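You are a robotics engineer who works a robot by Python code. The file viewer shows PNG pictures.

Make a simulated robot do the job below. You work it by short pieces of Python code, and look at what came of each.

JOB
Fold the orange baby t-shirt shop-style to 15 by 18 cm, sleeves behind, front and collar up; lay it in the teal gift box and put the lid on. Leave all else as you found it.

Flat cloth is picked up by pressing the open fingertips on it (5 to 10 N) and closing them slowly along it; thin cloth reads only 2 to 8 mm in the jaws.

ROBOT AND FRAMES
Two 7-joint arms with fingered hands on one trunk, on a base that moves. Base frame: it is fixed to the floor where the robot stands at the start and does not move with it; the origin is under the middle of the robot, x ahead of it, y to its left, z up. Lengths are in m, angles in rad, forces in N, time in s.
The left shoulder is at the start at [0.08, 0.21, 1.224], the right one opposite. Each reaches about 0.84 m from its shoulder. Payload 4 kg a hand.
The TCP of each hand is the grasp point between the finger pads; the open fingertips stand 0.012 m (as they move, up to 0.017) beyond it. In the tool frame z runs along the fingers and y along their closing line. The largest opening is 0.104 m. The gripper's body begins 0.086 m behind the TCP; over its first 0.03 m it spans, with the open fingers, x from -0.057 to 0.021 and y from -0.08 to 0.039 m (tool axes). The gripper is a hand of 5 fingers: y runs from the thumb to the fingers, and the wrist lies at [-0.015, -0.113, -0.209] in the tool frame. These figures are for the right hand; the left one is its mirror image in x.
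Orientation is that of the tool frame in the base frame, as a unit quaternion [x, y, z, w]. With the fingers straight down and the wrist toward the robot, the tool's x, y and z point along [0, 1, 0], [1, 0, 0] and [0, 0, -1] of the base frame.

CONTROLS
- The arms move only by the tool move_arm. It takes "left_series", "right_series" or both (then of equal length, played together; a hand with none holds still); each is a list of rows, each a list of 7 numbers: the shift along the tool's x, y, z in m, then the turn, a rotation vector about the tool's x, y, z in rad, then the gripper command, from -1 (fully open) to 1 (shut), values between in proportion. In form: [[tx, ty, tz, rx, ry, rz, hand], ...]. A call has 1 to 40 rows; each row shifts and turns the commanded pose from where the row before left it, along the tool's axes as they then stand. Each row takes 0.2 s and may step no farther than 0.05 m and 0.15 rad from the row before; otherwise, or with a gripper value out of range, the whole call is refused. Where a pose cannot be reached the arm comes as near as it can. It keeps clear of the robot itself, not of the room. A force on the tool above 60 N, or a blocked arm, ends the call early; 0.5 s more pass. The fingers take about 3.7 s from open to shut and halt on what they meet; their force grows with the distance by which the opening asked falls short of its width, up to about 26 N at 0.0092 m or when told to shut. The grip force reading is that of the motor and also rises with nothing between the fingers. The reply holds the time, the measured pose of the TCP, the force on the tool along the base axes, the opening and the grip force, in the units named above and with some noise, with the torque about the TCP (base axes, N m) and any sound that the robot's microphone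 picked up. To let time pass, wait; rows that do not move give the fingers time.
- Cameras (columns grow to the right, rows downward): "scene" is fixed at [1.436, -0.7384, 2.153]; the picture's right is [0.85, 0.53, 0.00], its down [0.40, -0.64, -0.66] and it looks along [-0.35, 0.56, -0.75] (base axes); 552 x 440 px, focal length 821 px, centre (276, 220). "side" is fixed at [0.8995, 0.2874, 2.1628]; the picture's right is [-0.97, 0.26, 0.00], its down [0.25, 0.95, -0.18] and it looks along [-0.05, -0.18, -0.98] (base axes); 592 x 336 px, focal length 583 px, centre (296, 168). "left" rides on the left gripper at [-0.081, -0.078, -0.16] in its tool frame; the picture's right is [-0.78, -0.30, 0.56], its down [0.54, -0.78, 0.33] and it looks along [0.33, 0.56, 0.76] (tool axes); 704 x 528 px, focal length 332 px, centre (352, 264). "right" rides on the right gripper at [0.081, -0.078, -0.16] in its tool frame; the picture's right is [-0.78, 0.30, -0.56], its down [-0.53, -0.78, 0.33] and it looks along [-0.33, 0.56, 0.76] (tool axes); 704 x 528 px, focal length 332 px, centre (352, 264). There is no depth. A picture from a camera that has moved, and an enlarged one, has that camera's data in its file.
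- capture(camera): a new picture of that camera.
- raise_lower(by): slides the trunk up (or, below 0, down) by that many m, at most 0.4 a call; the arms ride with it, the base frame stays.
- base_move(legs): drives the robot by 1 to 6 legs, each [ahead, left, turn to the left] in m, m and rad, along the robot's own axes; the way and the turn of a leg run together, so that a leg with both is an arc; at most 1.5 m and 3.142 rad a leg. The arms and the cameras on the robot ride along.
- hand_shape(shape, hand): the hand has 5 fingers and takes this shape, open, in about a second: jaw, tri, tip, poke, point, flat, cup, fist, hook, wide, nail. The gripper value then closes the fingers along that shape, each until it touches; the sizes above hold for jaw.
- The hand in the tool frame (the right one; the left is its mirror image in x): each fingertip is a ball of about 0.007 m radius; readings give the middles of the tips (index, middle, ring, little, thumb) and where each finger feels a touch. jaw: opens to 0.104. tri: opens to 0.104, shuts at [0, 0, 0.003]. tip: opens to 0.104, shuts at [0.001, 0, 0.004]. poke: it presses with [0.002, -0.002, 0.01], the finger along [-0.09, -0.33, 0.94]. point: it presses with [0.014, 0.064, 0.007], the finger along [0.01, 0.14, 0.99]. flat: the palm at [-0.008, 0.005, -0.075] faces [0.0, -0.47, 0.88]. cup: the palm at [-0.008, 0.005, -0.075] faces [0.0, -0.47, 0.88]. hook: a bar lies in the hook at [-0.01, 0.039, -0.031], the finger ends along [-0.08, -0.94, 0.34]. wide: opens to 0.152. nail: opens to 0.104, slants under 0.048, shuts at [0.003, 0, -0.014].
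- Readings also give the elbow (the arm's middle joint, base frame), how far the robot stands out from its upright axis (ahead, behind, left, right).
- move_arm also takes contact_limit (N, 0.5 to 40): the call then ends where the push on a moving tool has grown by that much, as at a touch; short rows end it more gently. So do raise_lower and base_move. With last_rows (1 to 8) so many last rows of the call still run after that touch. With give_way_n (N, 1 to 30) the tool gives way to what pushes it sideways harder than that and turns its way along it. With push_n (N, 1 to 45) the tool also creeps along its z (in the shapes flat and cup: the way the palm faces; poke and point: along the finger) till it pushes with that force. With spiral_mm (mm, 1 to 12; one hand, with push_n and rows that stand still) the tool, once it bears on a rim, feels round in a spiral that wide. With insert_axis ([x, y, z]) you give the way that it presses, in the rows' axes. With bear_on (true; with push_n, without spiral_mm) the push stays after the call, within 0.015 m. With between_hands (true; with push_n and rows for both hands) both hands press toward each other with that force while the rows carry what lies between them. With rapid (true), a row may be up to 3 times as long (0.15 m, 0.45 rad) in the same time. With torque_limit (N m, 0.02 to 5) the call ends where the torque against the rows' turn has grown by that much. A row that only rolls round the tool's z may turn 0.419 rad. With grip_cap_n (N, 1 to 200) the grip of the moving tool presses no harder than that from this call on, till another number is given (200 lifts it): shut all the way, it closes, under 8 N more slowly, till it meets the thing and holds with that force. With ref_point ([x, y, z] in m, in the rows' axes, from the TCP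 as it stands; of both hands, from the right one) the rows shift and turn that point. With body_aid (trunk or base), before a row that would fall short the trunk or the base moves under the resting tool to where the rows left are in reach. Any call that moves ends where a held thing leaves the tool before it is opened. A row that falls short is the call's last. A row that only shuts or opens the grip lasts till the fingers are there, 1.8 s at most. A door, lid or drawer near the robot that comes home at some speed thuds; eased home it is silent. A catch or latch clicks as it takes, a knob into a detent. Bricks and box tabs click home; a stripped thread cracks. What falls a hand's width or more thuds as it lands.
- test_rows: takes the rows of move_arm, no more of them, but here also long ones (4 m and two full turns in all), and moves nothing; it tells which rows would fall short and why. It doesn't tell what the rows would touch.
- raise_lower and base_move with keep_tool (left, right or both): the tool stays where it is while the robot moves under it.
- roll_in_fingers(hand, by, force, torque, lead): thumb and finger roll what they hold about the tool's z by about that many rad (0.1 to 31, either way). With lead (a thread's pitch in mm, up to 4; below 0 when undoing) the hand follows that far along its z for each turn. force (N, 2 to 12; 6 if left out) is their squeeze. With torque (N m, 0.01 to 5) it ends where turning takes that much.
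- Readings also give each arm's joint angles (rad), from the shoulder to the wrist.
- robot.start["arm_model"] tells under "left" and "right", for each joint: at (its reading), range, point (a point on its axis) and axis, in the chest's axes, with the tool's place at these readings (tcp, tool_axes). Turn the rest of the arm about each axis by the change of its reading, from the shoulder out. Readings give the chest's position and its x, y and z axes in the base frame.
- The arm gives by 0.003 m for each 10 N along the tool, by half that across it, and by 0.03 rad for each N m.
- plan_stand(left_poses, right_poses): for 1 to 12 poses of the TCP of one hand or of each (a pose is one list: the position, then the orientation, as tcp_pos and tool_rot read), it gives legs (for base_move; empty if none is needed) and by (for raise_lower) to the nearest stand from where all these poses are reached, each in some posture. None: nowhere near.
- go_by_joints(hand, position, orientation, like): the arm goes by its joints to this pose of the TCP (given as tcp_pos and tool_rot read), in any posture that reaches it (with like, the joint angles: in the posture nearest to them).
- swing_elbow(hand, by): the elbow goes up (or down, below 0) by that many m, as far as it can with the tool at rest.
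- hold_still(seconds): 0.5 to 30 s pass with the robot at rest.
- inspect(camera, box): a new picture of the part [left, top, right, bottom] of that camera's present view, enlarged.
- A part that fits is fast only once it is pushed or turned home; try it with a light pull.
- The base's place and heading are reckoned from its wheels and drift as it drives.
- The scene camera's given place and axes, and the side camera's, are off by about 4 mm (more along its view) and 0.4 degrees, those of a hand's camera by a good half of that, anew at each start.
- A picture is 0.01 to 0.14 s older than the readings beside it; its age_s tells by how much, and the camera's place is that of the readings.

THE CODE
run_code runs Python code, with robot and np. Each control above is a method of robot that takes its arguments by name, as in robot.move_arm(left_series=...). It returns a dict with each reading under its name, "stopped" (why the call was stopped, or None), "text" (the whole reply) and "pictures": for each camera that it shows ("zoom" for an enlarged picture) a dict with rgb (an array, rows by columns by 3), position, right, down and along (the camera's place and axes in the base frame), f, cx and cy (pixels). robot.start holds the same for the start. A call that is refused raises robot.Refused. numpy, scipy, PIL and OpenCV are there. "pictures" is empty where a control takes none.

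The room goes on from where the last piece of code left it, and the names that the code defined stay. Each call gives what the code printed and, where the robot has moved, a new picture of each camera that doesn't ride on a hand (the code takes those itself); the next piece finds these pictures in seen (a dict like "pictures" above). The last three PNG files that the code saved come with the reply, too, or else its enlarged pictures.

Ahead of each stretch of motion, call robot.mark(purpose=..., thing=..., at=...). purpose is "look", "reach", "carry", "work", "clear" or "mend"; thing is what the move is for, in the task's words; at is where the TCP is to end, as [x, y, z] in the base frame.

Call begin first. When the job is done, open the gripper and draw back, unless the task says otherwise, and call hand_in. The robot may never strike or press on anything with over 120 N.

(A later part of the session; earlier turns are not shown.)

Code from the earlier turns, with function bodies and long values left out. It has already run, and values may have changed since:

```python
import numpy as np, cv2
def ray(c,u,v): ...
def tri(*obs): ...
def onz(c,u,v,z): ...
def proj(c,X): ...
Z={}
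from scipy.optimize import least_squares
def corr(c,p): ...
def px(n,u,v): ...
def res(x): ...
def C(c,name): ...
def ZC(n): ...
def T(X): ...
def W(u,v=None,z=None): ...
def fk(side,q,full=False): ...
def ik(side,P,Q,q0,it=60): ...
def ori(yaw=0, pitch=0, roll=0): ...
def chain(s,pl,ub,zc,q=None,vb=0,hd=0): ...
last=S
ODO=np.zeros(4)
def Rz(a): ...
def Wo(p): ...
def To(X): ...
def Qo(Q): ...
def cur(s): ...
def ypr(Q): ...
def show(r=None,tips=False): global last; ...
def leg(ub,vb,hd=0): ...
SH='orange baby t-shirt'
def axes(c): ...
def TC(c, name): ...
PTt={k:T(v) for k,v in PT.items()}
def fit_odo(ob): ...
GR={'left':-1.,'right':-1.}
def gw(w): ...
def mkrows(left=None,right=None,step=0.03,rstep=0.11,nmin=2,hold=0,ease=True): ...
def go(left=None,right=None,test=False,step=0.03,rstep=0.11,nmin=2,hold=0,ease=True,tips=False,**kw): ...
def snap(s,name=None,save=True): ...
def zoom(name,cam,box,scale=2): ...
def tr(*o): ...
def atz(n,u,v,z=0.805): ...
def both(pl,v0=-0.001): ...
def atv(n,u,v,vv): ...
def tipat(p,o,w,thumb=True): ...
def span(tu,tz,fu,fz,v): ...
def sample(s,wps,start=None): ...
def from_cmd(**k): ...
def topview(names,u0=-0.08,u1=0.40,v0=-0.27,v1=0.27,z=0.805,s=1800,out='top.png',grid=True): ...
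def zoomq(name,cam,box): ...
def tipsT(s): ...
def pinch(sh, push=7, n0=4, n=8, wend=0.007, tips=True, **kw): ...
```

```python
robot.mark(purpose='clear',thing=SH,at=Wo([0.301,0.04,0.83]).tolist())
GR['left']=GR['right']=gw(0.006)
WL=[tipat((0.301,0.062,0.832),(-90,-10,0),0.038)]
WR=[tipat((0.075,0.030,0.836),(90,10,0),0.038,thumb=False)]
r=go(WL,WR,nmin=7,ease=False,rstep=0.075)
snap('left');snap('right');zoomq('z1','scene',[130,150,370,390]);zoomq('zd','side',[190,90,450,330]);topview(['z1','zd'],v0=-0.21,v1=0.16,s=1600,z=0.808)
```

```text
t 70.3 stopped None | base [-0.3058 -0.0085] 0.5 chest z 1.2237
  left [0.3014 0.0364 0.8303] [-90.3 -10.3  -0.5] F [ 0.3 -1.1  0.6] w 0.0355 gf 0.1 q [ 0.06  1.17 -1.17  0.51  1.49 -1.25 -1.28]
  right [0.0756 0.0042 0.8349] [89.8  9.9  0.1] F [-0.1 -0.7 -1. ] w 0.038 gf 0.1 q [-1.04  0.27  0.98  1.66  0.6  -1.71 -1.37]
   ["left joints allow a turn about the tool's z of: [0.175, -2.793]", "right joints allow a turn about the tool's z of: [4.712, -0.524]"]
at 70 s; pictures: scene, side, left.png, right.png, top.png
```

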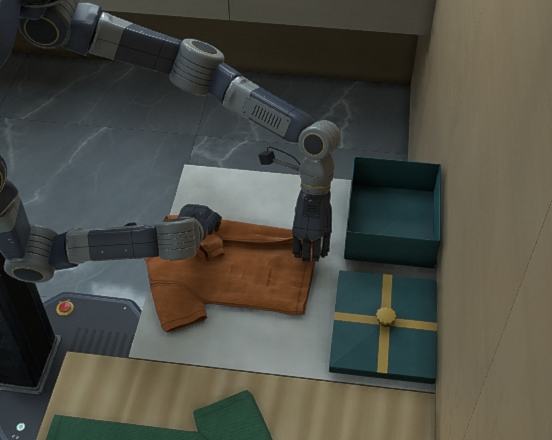

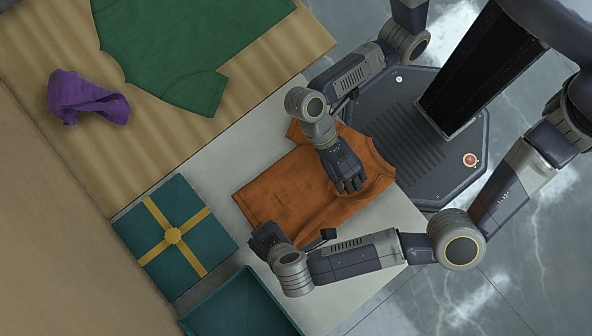

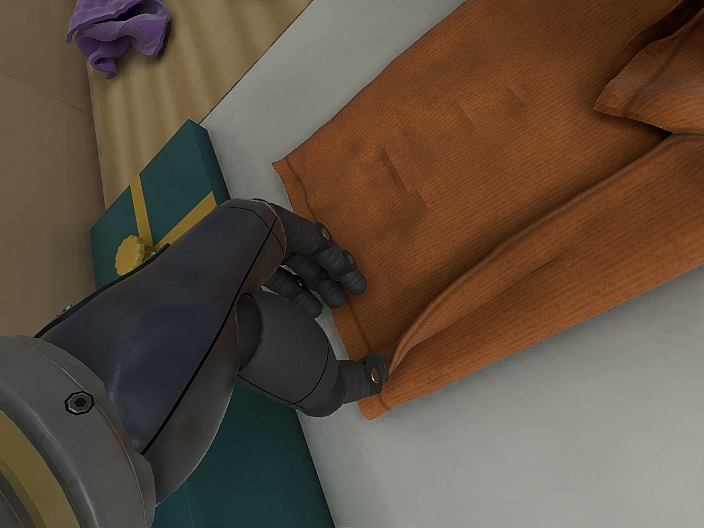

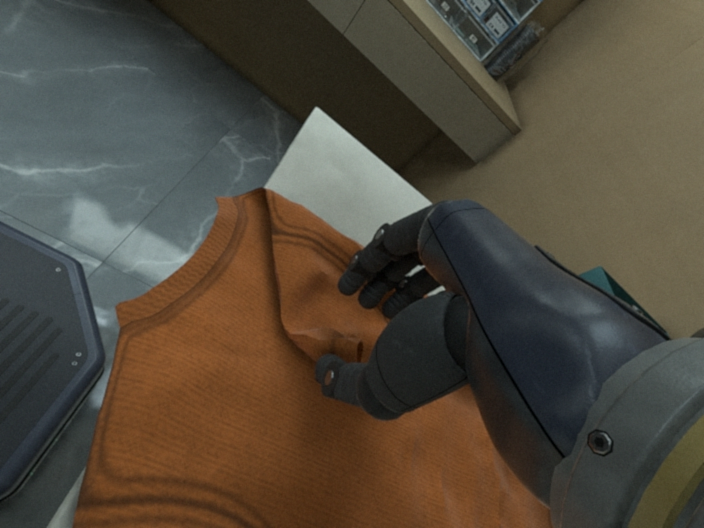

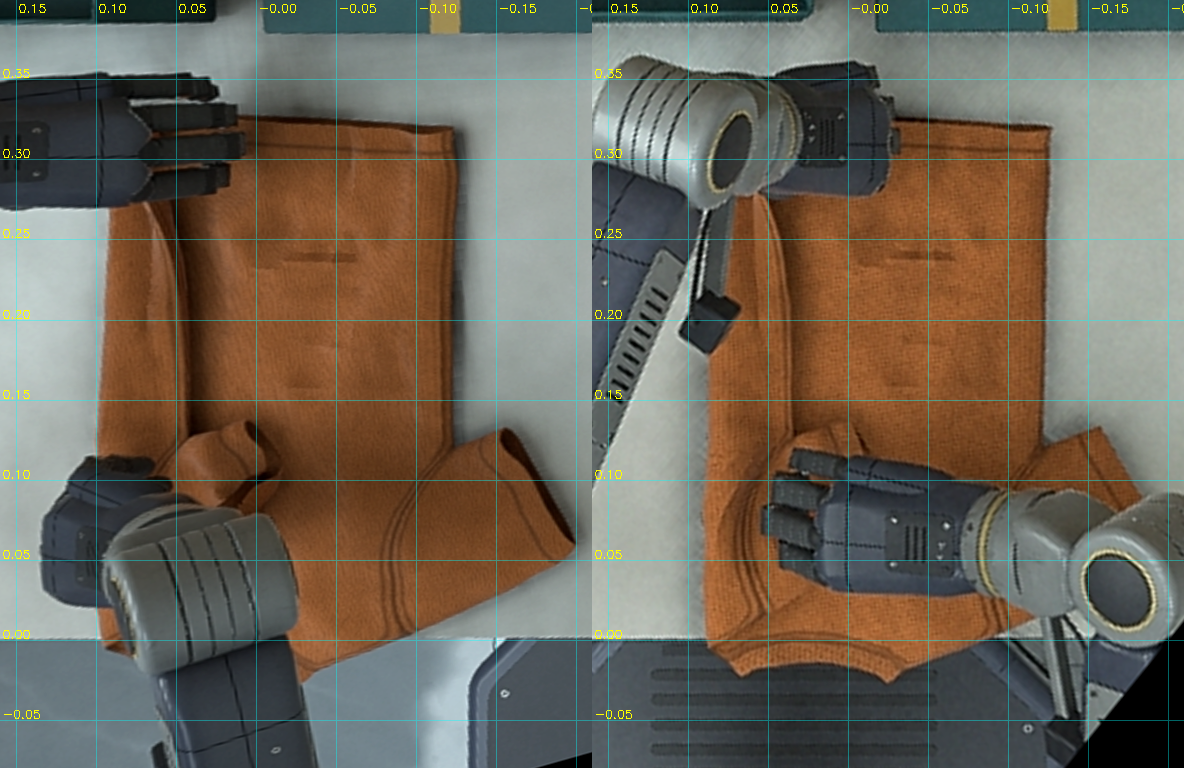

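```python
zoom('zr','right',[250,260,430,420],1);zoom('zs','scene',[185,215,245,270],1);zoom('zl','left',[560,0,704,160],1)
print(atz('right',283,327,0.812),atz('right',360,345,0.815),atz('right',312,358,0.812),atz('right',340,333,0.818))
```

```text
[ 0.0499 -0.003   0.812 ] [0.1023 0.0108 0.815 ] [ 0.0732 -0.0116  0.812 ] [0.084 0.009 0.818]
at 70 s; pictures: zr.png, zs.png, zl.png
```

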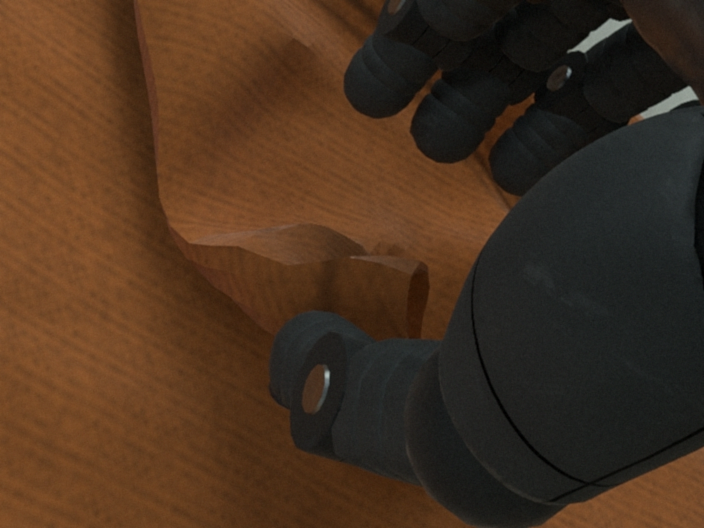

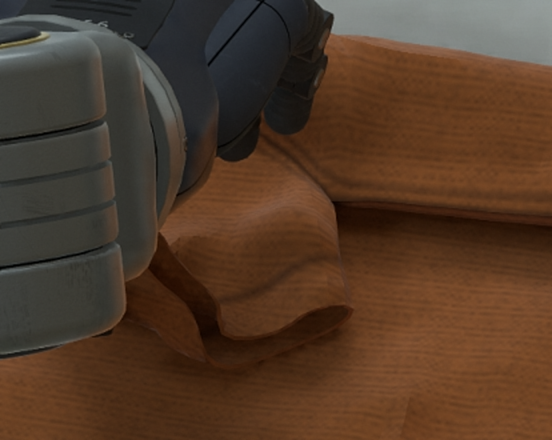

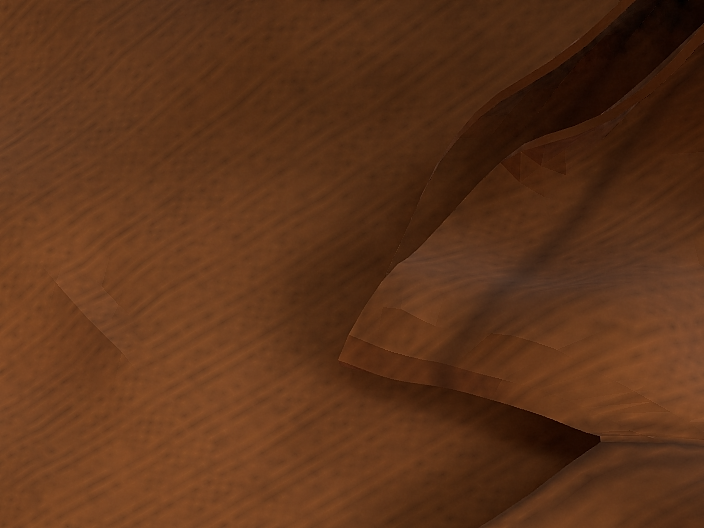

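```python
robot.mark(purpose='work',thing=SH,at=Wo([0.075,-0.06,0.83]).tolist())
WL=[tipat((0.301,0.052,0.826),(-90,2,0),0.036),tipat((0.301,0.030,0.822),(-90,8,0),0.034),tipat((0.301,0.020,0.826),(-90,8,0),0.034)]
WR=[tipat((0.070,0.016,0.825),(90,-4,0),0.038,thumb=False),tipat((0.070,-0.015,0.821),(90,-10,0),0.036,thumb=False),tipat((0.070,-0.040,0.825),(90,-10,0),0.036,thumb=False)]
r=go(WL,WR,step=0.012,rstep=0.08)
snap('left');snap('right');zoomq('z1','scene',[130,150,370,390]);zoomq('zd','side',[190,90,450,330]);topview(['z1','zd'],v0=-0.21,v1=0.16,s=1600,z=0.808)
```

```text
t 72.5 stopped None | base [-0.3058 -0.0085] 0.5 chest z 1.2239
  left [ 0.3008 -0.0032  0.8319] [-89.9   7.9   0.3] F [-0.8  1.  -0.8] w 0.0337 gf 0.1 q [ 0.08  1.08 -0.98  0.47  1.65 -1.2  -1.5 ]
  right [ 0.0691 -0.0641  0.8318] [90.2 -9.9  0.2] F [ 0.1 -0.8 -1.6] w 0.0362 gf 0.1 q [-0.99  0.3   0.9   1.76  0.25 -1.88 -1.38]
   ["left joints allow a turn about the tool's z of: [0.175, -2.967]", "right joints allow a turn about the tool's z of: [4.538, -0.175]"]
at 73 s; pictures: scene, side, left.png, right.png, top.png
```

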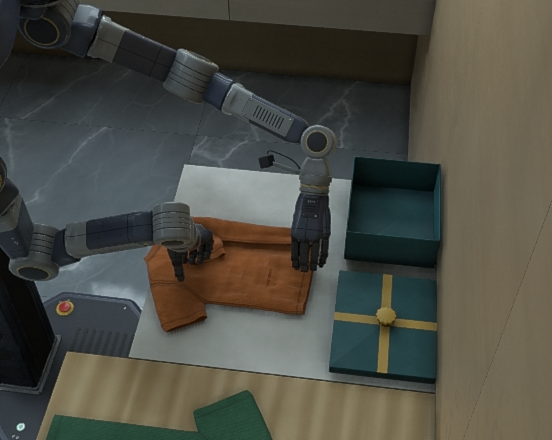

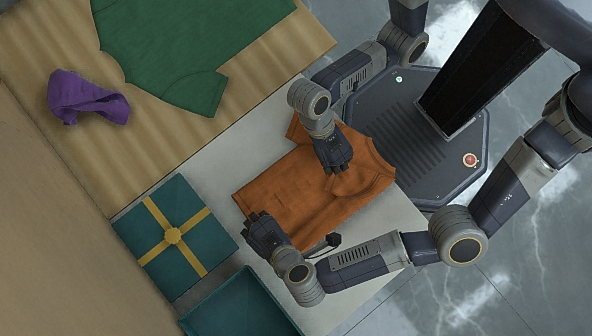

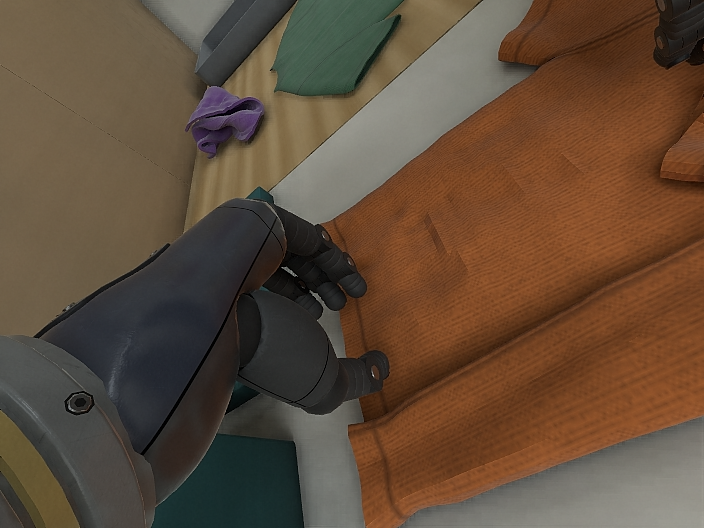

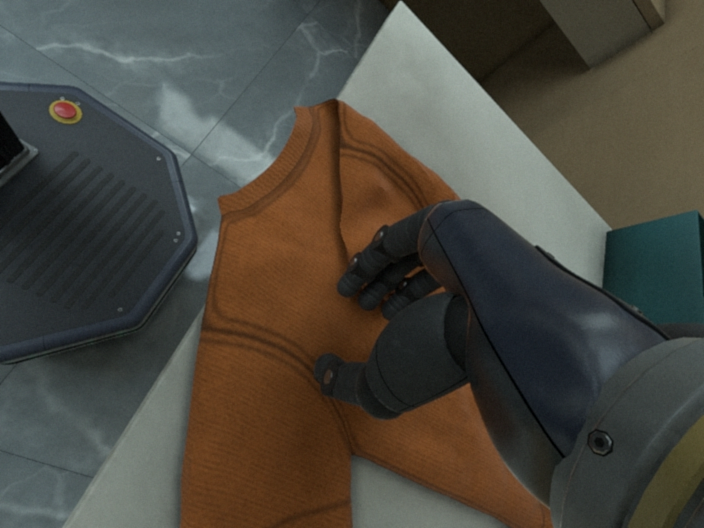

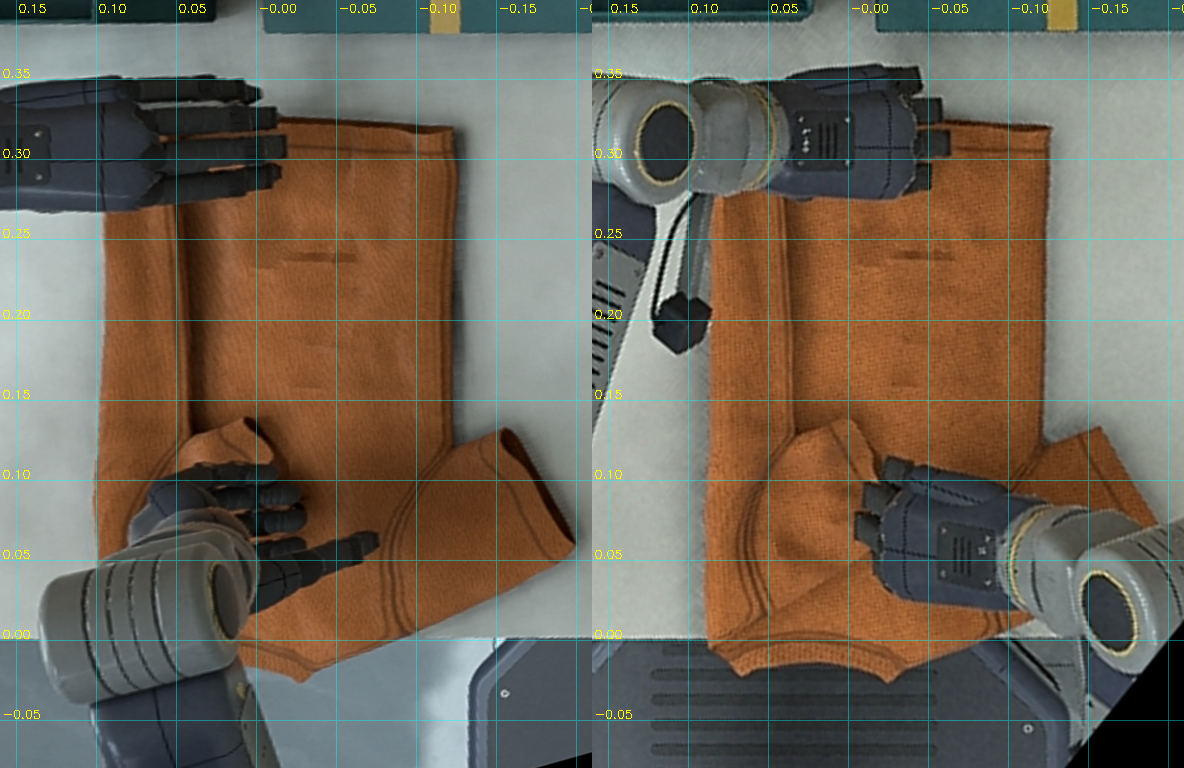

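```python
g=gw(0.03)
WL=[((0.275,0.012,0.86),(-88,4,0),g),((0.10,0.015,0.87),(-85,0,0),g),((0.07,-0.10,0.86),(-88,0,0),g),((0.069,-0.1745,0.828),(-90,0,0),g)]
WR=[((0.08,-0.125,0.858),(88,-4,0),g),((0.23,-0.15,0.865),(85,0,0),g),((0.288,-0.122,0.85),(88,0,0),g),((0.297,-0.1035,0.828),(90,0,0),g)]
rows=mkrows(WL,WR,step=0.032);t=robot.test_rows(**rows)['text'];print(t.split('\n')[0])
if t.startswith('every row'):
    robot.mark(purpose='reach',thing=SH,at=Wo([0.297,-0.1035,0.813]).tolist())
    r=go(WL,WR,step=0.032,tips=True)
    snap('left');snap('right');zoomq('z1','scene',[130,150,370,390]);zoomq('zd','side',[190,90,450,330]);topview(['z1','zd'],v0=-0.21,v1=0.16,s=1600,z=0.808)
    print(tipsT('left'));print(tipsT('right'))
else: print(t)
```

```text
every row is in reach
t 77.2 stopped None | base [-0.3058 -0.0085] 0.5 chest z 1.2236
  left [ 0.0682 -0.1745  0.8291] [-90.3   0.1  -0. ] F [-0.   0.7 -1.3] w 0.0313 gf 0.1 q [ 0.    0.82 -1.32  1.35  1.03 -1.   -0.42]
      [[-0.0063, 0.0221, 0.0042], [0.0109, 0.0223, 0.0042], [0.0281, 0.0234, 0.0], [0.0418, 0.0241, -0.0118], [-0.0003, -0.0227, 0.0031]]
  right [ 0.2975 -0.1038  0.8282] [90.2  0.2  0.2] F [-0.4  0.1 -1.6] w 0.0315 gf 0.0 q [-0.11  0.96  0.39  0.6   0.33 -1.6  -1.68]
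      [[0.0062, 0.022, 0.0038], [-0.011, 0.022, 0.0048], [-0.0278, 0.0236, 0.0016], [-0.0434, 0.0235, -0.0112], [0.0002, -0.0222, 0.0029]]
   ["left joints allow a turn about the tool's z of: [0.873, -0.349]", "right joints allow a turn about the tool's z of: [0.873, -0.349]"]
[[ 0.0618 -0.1966  0.8249]
 [ 0.079  -0.1969  0.8249]
 [ 0.0962 -0.1981  0.8291]
 [ 0.1099 -0.1988  0.8409]
 [ 0.068  -0.1519  0.826 ]]
[[ 0.2913 -0.0818  0.8245]
 [ 0.3085 -0.0818  0.8234]
 [ 0.3253 -0.0801  0.8266]
 [ 0.3409 -0.0802  0.8393]
 [ 0.2974 -0.126   0.8252]]
at 77 s; pictures: scene, side, left.png, right.png, top.png
```

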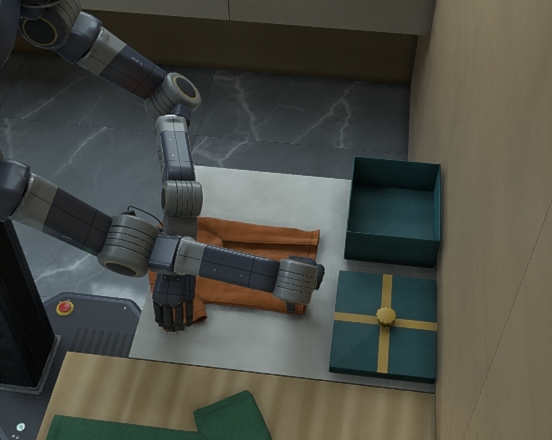

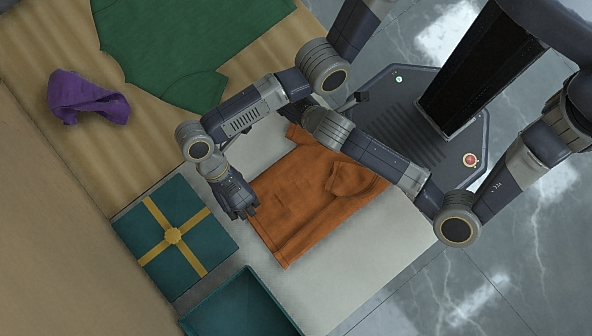

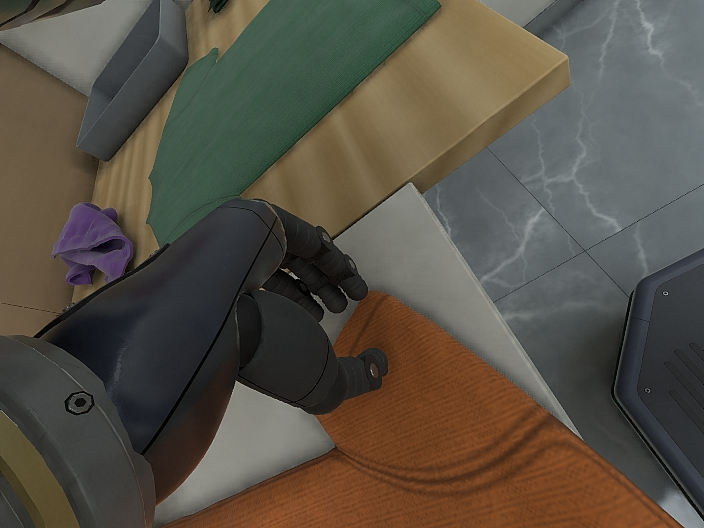

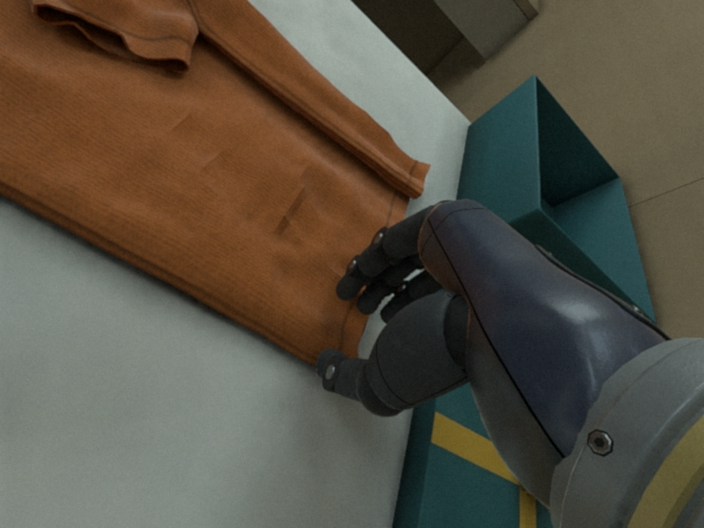

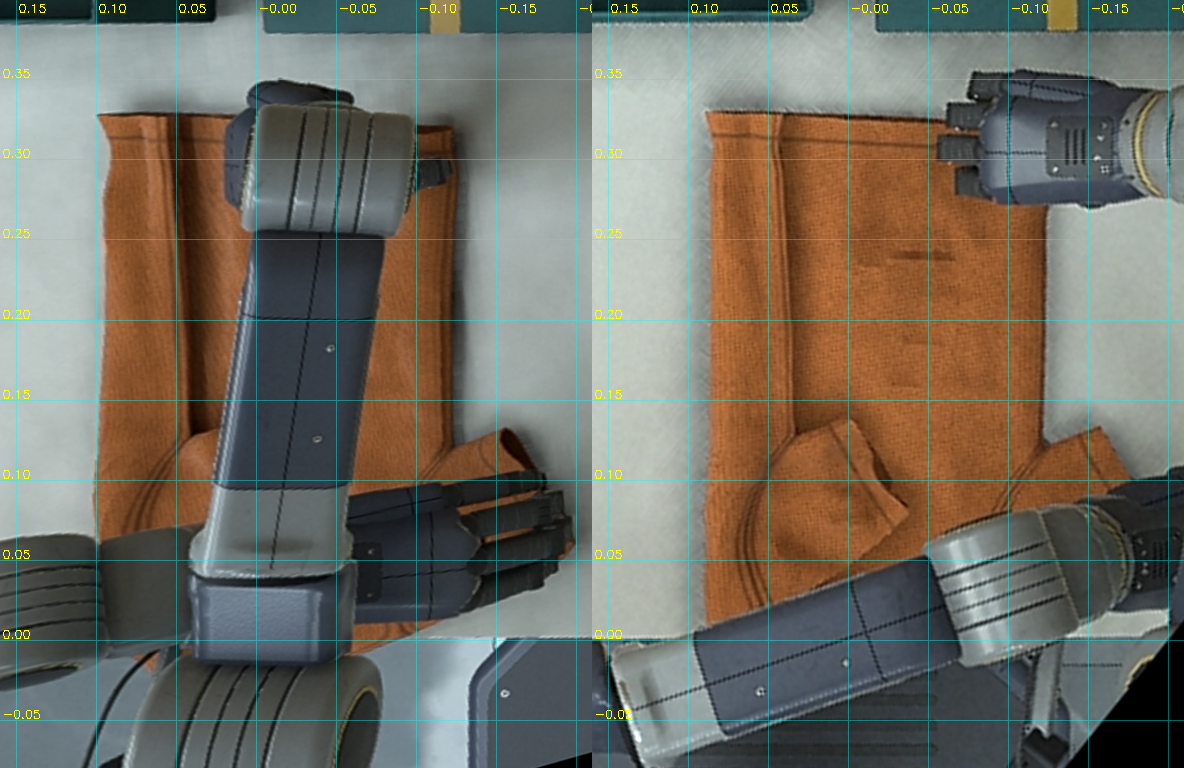

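```python
print('R side',atz('right',314,366),atz('right',240,322),atz('right',100,247),'hem',atz('right',358,352))
print('L tip',atz('left',369,291),atz('left',388,292),atz('left',335,347),atz('left',500,378),'tab corner',atz('left',411,183,0.8013))
print(last['right_elbow'],To(last['right_elbow']))
```

```text
R side [ 0.2998 -0.1258  0.805 ] [ 0.2492 -0.1235  0.805 ] [ 0.1751 -0.1235  0.805 ] hem [ 0.3257 -0.1043  0.805 ]
L tip [ 0.0649 -0.205   0.805 ] [ 0.0527 -0.1966  0.805 ] [ 0.1035 -0.1825  0.805 ] [ 0.0171 -0.1229  0.805 ] tab corner [ 0.0043 -0.2641  0.8013]
[0.735, -0.109, 1.035] [ 0.0121 -0.1807  1.035 ]
at 77 s; pictures: none, as the robot has not moved
```

```python
L,Rr=Z['left'],Z['right']
pL=Wo(atz('left',369,291));pR=Wo(atz('right',314,366))
PTt['tabL']=np.array([0,0.2582,0.8013]);PTt['tabR']=np.array([0,-0.2582,0.8013])
# the right camera's earlier sighting of the left shelf corner, as a point in the wheel frame
tabL_odo=Wo([-0.0029,0.253,0.8013])
ob=[(L,'left','tabR',411,183),(Rr,'right','box_nl',535,75),(Rr,'right','box_nr',540,208),(Rr,'right','box_fl',620,178)]
def f(x):
    ODO[:]=[x[0],x[1],0,x[2]];o=list((To(tabL_odo)-PTt['tabL'])[:2]*1000)
    for c,n,k,u,v in ob:
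        d=TC(c,n);X=PTt[k];o+=list((proj(d,X)-[u+.5,v+.5])*np.linalg.norm(X-d['position'])/d['f']*1000)
    return np.array(o)
rr=least_squares(f,[0,0,0.],loss='soft_l1',x_scale=.01);print(np.round(f(rr.x),1),ODO)
print(To(pL),To(pR));show();print(tipsT('left'));print(tipsT('right'))
print('left flap',atz('right',430,165,0.812),atz('right',421,196,0.815))
```

```text
[-2.4  0.8  0.5 -0.5 -0.6 -1.1  2.  -0.5  3.4 -0.2] [ 0.0016 -0.004   0.     -0.0003]
[ 0.0617 -0.1995  0.805 ] [ 0.2972 -0.1222  0.805 ]
t 77.2 stopped None | base [-0.3074 -0.    ] 0.0 chest z 1.2236
  left [ 0.0653 -0.1691  0.8291] [-90.7   0.1  -0. ] F [-0.   0.7 -1.3] w 0.0313 gf 0.1 q [ 0.    0.82 -1.32  1.35  1.03 -1.   -0.42]
  right [ 0.2952 -0.1002  0.8282] [89.7  0.2  0.2] F [-0.4  0.1 -1.6] w 0.0315 gf 0.0 q [-0.11  0.96  0.39  0.6   0.33 -1.6  -1.68]
   ["left joints allow a turn about the tool's z of: [0.873, -0.349]", "right joints allow a turn about the tool's z of: [0.873, -0.349]"]
[[ 0.0587 -0.1911  0.8249]
 [ 0.0759 -0.1916  0.8249]
 [ 0.0931 -0.1929  0.8291]
 [ 0.1068 -0.1937  0.8409]
 [ 0.0653 -0.1464  0.826 ]]
[[ 0.289  -0.0782  0.8245]
 [ 0.3062 -0.0783  0.8234]
 [ 0.3231 -0.0767  0.8266]
 [ 0.3387 -0.077   0.8393]
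 [ 0.2948 -0.1224  0.8252]]
left flap [0.3369 0.1052 0.812 ] [0.3337 0.0539 0.815 ]
at 77 s; pictures: none, as the robot has not moved
```

```python
go([((0.069,-0.1735,0.816),(-90,0,0))],[((0.296,-0.102,0.816),(90,0,0))])
r=pinch({'left':-1.6,'right':1})
snap('left');snap('right');zoomq('z1','scene',[130,150,370,390]);zoomq('zd','side',[190,90,450,330]);topview(['z1','zd'],v0=-0.21,v1=0.16,s=1600,z=0.808)
print(tipsT('left'));print(tipsT('right'))
```

```text
t 78.1 stopped None | base [-0.3074 -0.    ] 0.1 chest z 1.2233
  left [ 0.0694 -0.1729  0.816 ] [-89.8  -0.   -0.1] F [ 0.7 -0.4  0.3] w 0.0313 gf 0.1 q [-0.02  0.82 -1.33  1.3   1.04 -0.96 -0.42]
  right [ 0.2963 -0.1019  0.8159] [89.7  0.2 -0.3] F [-1.7  1.1 -0.8] w 0.0315 gf 0.0 q [-0.1   0.95  0.39  0.57  0.33 -1.56 -1.71]
   ["left joints allow a turn about the tool's z of: [0.873, -0.349]", "right joints allow a turn about the tool's z of: [0.873, -0.175]"]
t 81.4 stopped None | base [-0.3073  0.    ] 0.1 chest z 1.2233
  left [ 0.0685 -0.155   0.8122] [-89.7   0.4  -0.1] F [-0.7 -1.3  7.4] w 0.0041 gf 26.0 q [ 0.06  0.79 -1.35  1.35  1.03 -0.96 -0.46]
      [[-0.008, 0.0103, 0.0037], [0.0099, 0.0074, 0.0018], [0.0278, 0.004, 0.0014], [0.0432, 0.0062, -0.012], [-0.001, 0.0008, -0.0001]]
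  right [ 0.2967 -0.0901  0.8128] [89.6  0.4 -0.5] F [-1.8 -1.1  7.5] w 0.0052 gf 26.1 q [-0.11  0.96  0.39  0.54  0.34 -1.52 -1.7 ]
      [[0.0068, 0.0099, 0.0037], [-0.011, 0.0076, 0.003], [-0.0276, 0.0046, 0.0022], [-0.0429, 0.0071, -0.0115], [0.0018, -0.0005, -0.0001]]
   ['left_mean force: [3.1, -2.88, 8.04]', 'left_touch: [[-0.0071, 0.0125, 0.0118], -, -, -, -]', 'right_mean force: [-1.44, -2.19, 7.99]', "left joints allow a turn about the tool's z of: [1.047, -0.698]", "right joints allow a turn about the tool's z of: [1.222, -0.175]"]
[[ 0.0606 -0.1654  0.8086]
 [ 0.0785 -0.1624  0.8104]
 [ 0.0964 -0.1589  0.8108]
 [ 0.1118 -0.1609  0.8242]
 [ 0.0675 -0.1558  0.8123]]
[[ 0.2901 -0.0801  0.8091]
 [ 0.3078 -0.0825  0.81  ]
 [ 0.3244 -0.0857  0.8109]
 [ 0.3396 -0.0833  0.8247]
 [ 0.2949 -0.0906  0.8129]]
at 82 s; pictures: scene, side, left.png, right.png, top.png
```

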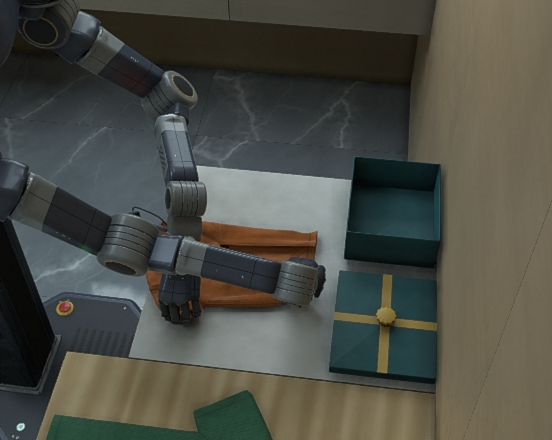

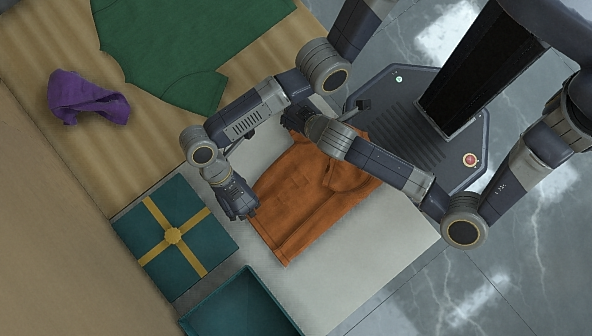

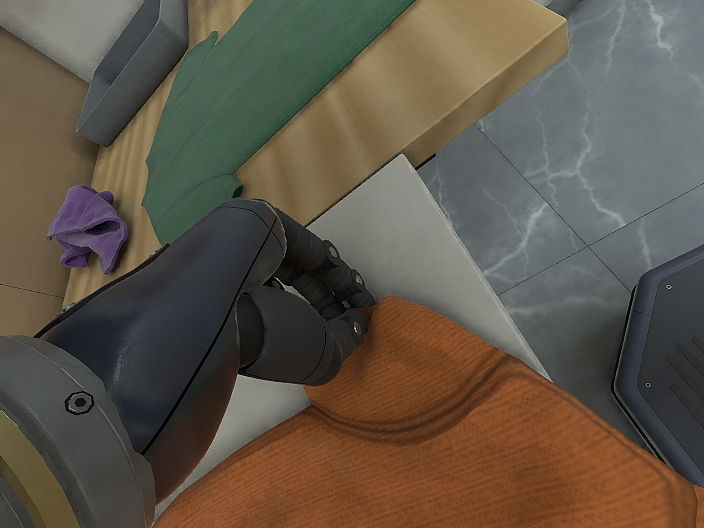

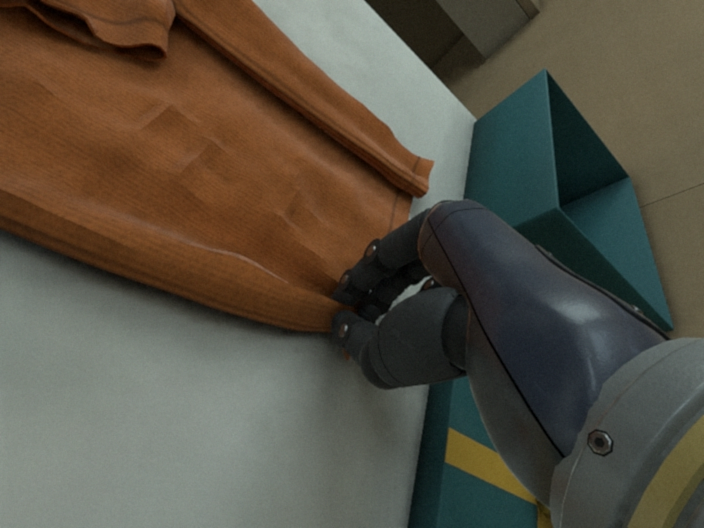

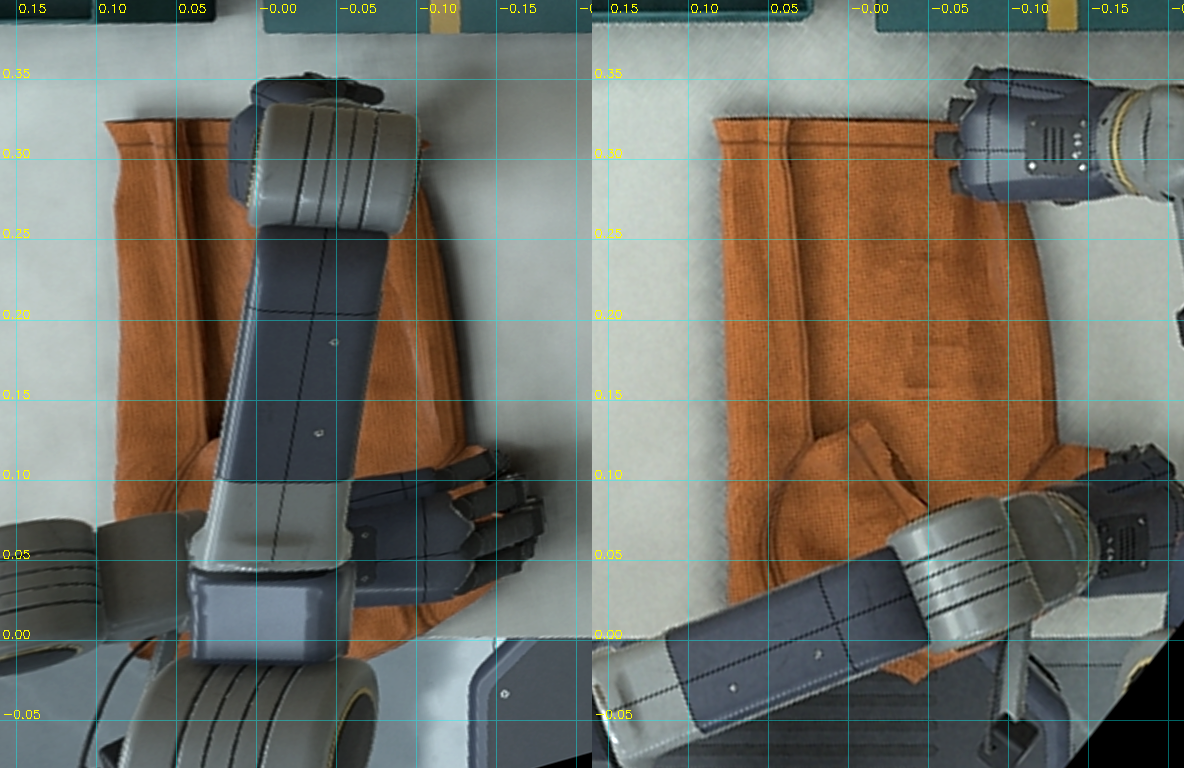

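```python
WL=[((0.069,-0.135,0.84),(-90,4,0)),((0.069,-0.101,0.861),(-90,10,0)),((0.069,-0.071,0.859),(-90,16,0)),((0.069,-0.045,0.847),(-90,24,0)),((0.069,-0.027,0.831),(-90,30,0))]
WR=[((0.297,-0.087,0.825),(90,-8,0)),((0.297,-0.077,0.835),(90,-15,0)),((0.297,-0.064,0.838),(90,-22,0)),((0.297,-0.052,0.834),(90,-28,0)),((0.297,-0.043,0.829),(90,-33,0))]
rows=mkrows(WL,WR,step=0.015,rstep=0.06);t=robot.test_rows(**rows)['text'];print(t.split('\n')[0])
if t.startswith('every row'):
    robot.mark(purpose='work',thing=SH,at=Wo([0.069,-0.025,0.83]).tolist())
    r=go(WL,WR,step=0.015,rstep=0.06,tips=True)
    snap('left');snap('right');zoomq('z1','scene',[130,150,370,390]);zoomq('zd','side',[190,90,450,330]);topview(['z1','zd'],v0=-0.18,v1=0.16,s=1700,z=0.808)
else: print(t)
```

```text
every row is in reach
t 85.9 stopped None | base [-0.3074 -0.    ] 0.1 chest z 1.2233
  left [ 0.07   -0.0269  0.8273] [-90.1  29.5  -0. ] F [-0.1 -0.9 -1.5] w 0.0004 gf 26.0 q [ 1.02  0.4  -1.53  1.52  1.53 -1.11 -1.4 ]
      [[-0.0051, 0.0107, 0.0048], [0.0119, 0.0086, 0.0045], [0.0277, 0.0013, 0.001], [0.0423, 0.0031, -0.0117], [0.0008, 0.0019, -0.0003]]
  right [ 0.2963 -0.0434  0.8233] [ 90.6 -33.3   0.2] F [ 1.2 -0.1  1.4] w 0.0 gf 26.0 q [-0.35  1.13  0.1   0.33 -0.03 -1.44 -1.27]
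      [[0.0079, 0.0097, 0.0053], [-0.0115, 0.0055, 0.0039], [-0.0282, 0.0016, 0.0013], [-0.0432, 0.0033, -0.012], [0.0013, 0.0041, -0.001]]
   ["left joints allow a turn about the tool's z of: [2.443, -2.967]", "right joints allow a turn about the tool's z of: [2.269, 0.0]"]
at 86 s; pictures: scene, side, left.png, right.png, top.png
```

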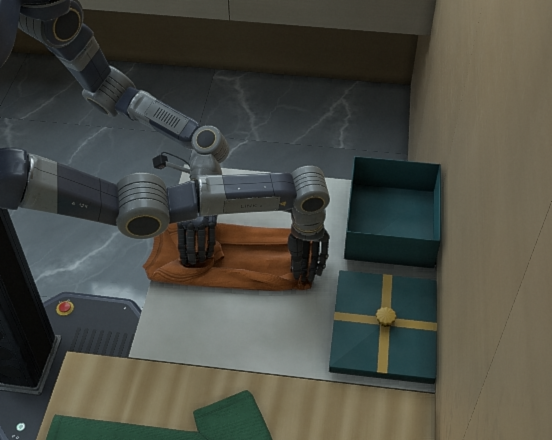

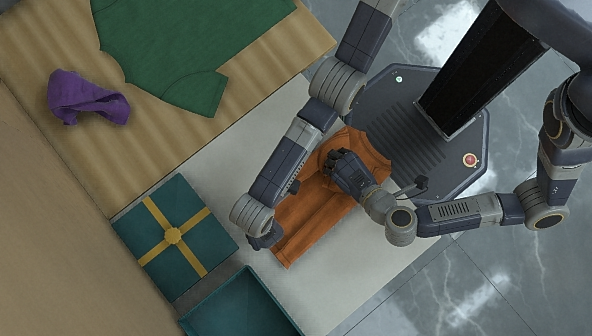

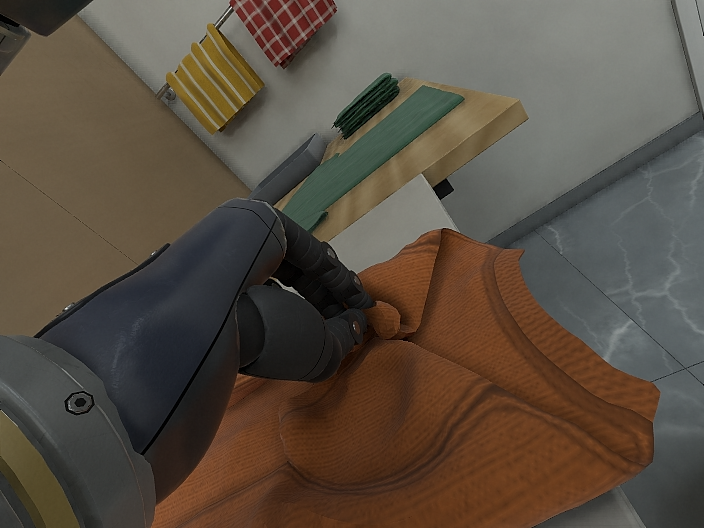

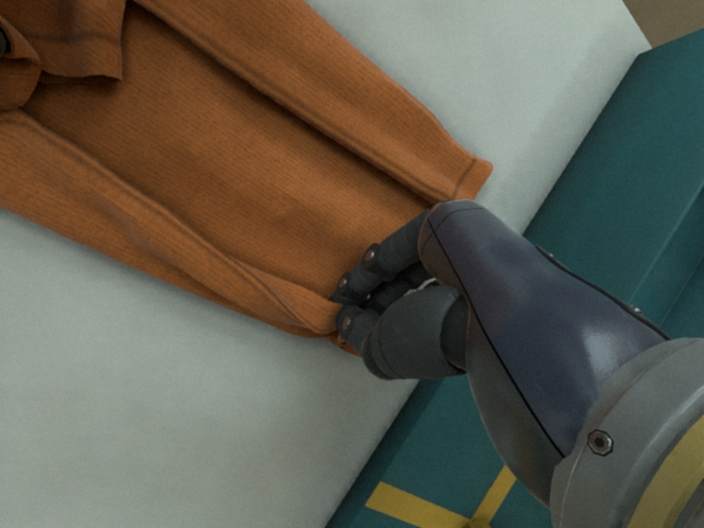

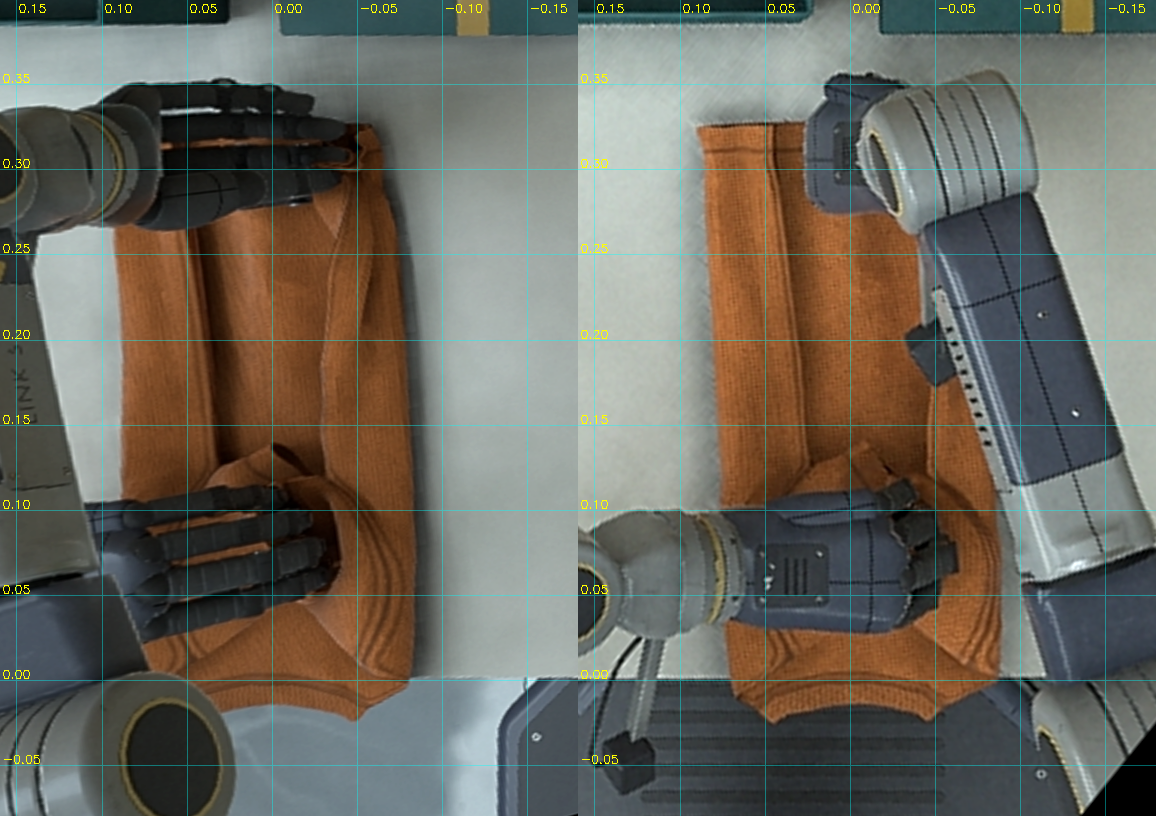

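```python
robot.mark(purpose='work',thing=SH,at=Wo([0.07,-0.004,0.833]).tolist())
r=go([((0.07,-0.017,0.839),(-90,28,0)),((0.07,-0.004,0.833),(-90,28,0))],[((0.2965,-0.037,0.829),(90,-32,0)),((0.2965,-0.030,0.827),(90,-32,0))],step=0.008)
snap('left');snap('right');zoomq('z1','scene',[130,150,370,390]);zoomq('zd','side',[190,90,450,330]);topview(['z1','zd'],v0=-0.18,v1=0.16,s=1700,z=0.808)
```

```text
t 87.6 stopped None | base [-0.3074 -0.    ] 0.0 chest z 1.2233
  left [ 0.0696 -0.0037  0.8328] [-90.2  28.3   0.1] F [-0.7 -0.  -0.4] w 0.0004 gf 26.1 q [ 1.11  0.42 -1.55  1.55  1.52 -1.17 -1.39]
  right [ 0.2965 -0.0298  0.8269] [ 90.2 -32.3   0.6] F [-0.3  0.3 -0.9] w 0.0 gf 26.3 q [-0.36  1.16  0.11  0.28 -0.02 -1.42 -1.25]
   ["left joints allow a turn about the tool's z of: [2.618, -3.665]", "right joints allow a turn about the tool's z of: [2.269, 0.0]"]
at 91 s; pictures: scene, side, left.png, right.png, top.png
```

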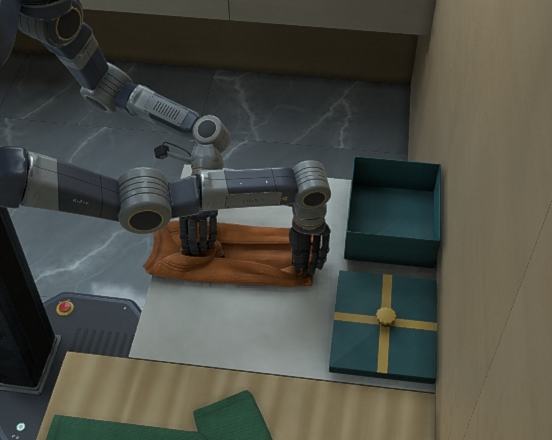

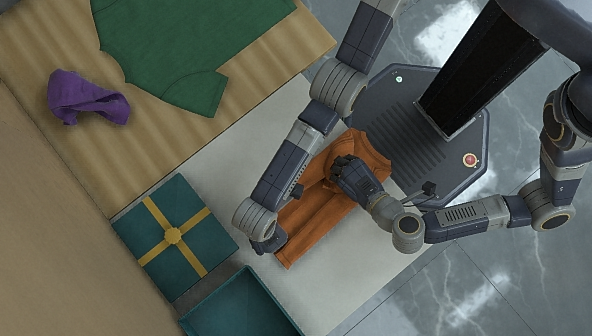

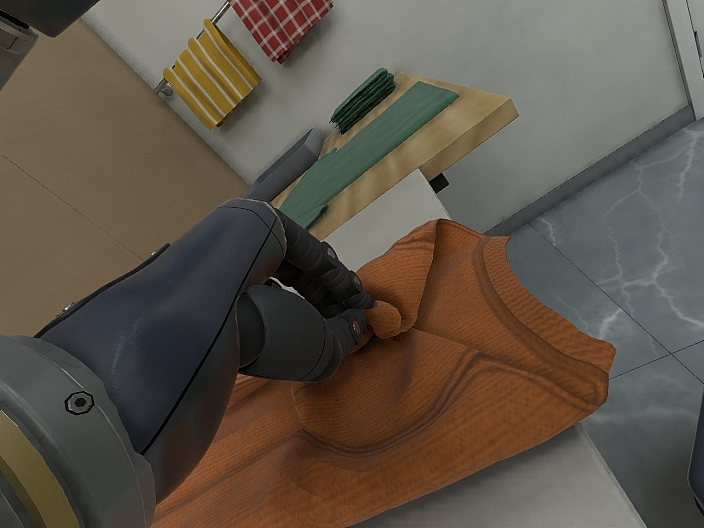

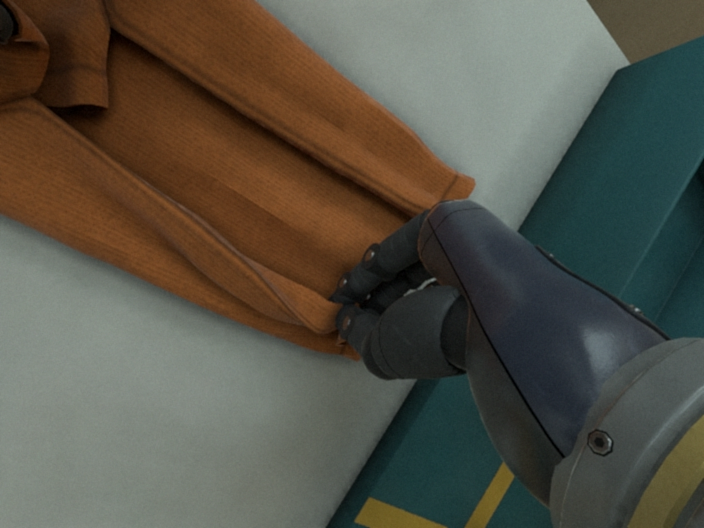

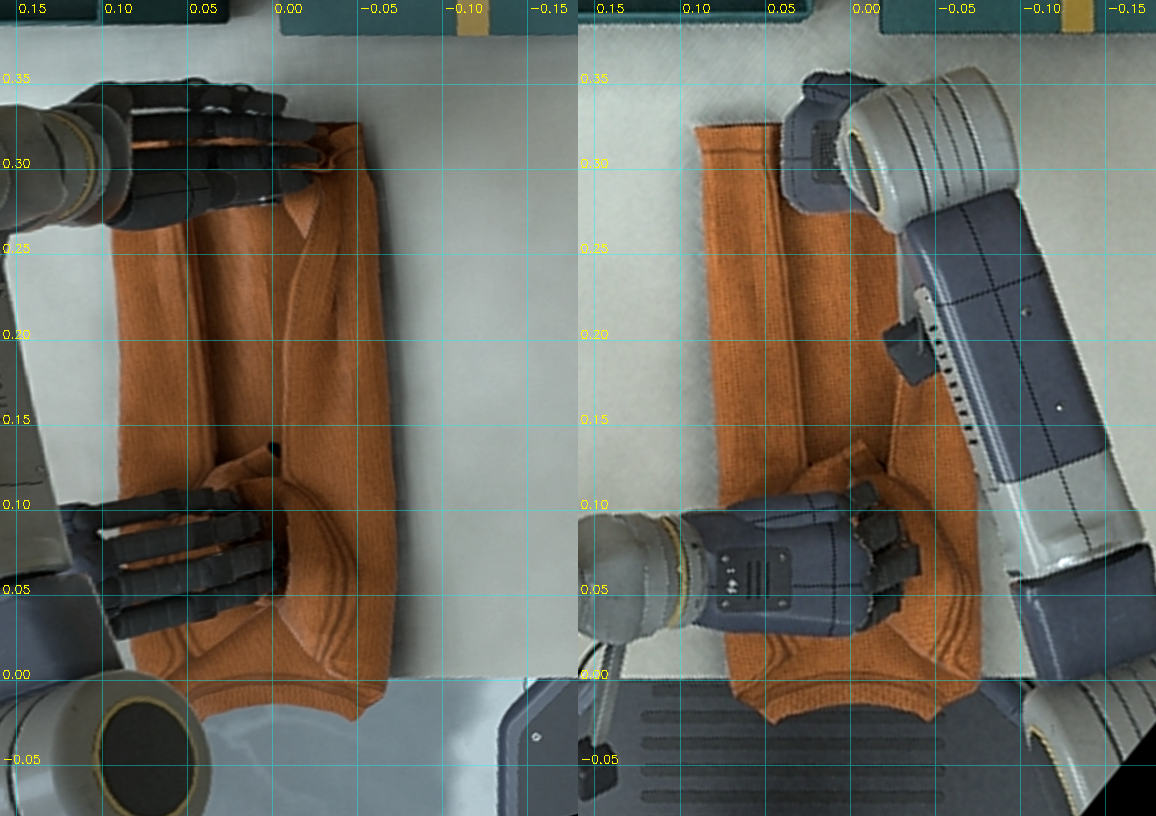

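```python
robot.mark(purpose='clear',thing=SH,at=Wo([0.066,0.08,0.838]).tolist())
GR['left']=GR['right']=gw(0.006)
r=go([tipat((0.07,-0.012,0.841),(-90,10,0),0.038,thumb=False)],[tipat((0.2965,-0.030,0.832),(90,-10,0),0.036)],nmin=7,ease=False,rstep=0.075)
WL=[tipat((0.067,0.002,0.831),(-90,-4,0),0.038,thumb=False),tipat((0.067,0.033,0.827),(-90,-10,0),0.036,thumb=False),tipat((0.067,0.056,0.831),(-90,-10,0),0.036,thumb=False)]
WR=[tipat((0.2965,-0.021,0.826),(90,2,0),0.036),tipat((0.2965,0.0,0.822),(90,8,0),0.034),tipat((0.2965,0.010,0.826),(90,8,0),0.034)]
r=go(WL,WR,step=0.012,rstep=0.08)
snap('left');snap('right');zoomq('z1','scene',[130,150,370,390]);zoomq('zd','side',[190,90,450,330]);topview(['z1','zd'],v0=-0.18,v1=0.16,s=1700,z=0.808)
```

```text
t 93.2 stopped None | base [-0.3074 -0.    ] 0.1 chest z 1.2235
  left [0.0716 0.0135 0.8401] [-90.1   9.8   0.3] F [ 0.5 -0.4 -0.4] w 0.0373 gf 0.1 q [ 0.92  0.61 -1.55  1.7   1.26 -1.17 -0.97]
  right [ 0.2964 -0.0055  0.8301] [89.9 -9.8 -0.4] F [ 0.2 -1.6  0.5] w 0.0358 gf 0.0 q [-0.31  1.02  0.29  0.52  0.22 -1.45 -1.44]
   ["left joints allow a turn about the tool's z of: [2.094, -2.618]", "right joints allow a turn about the tool's z of: [2.618, -0.175]"]
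t 95.5 stopped None | base [-0.3074 -0.    ] 0.0 chest z 1.2235
  left [0.0654 0.0808 0.8383] [-90.  -10.2  -0.3] F [ 0.1 -1.4  0.8] w 0.0362 gf 0.1 q [ 0.88  0.78 -1.59  1.79  1.09 -1.36 -0.72]
  right [0.2964 0.0343 0.8325] [90.   8.1  0.1] F [-0.  -0.3 -1.3] w 0.0347 gf 0.1 q [-0.28  1.01  0.43  0.45  0.43 -1.4  -1.6 ]
   ["left joints allow a turn about the tool's z of: [2.443, -2.443]", "right joints allow a turn about the tool's z of: [2.793, -0.175]"]
at 96 s; pictures: scene, side, left.png, right.png, top.png
```

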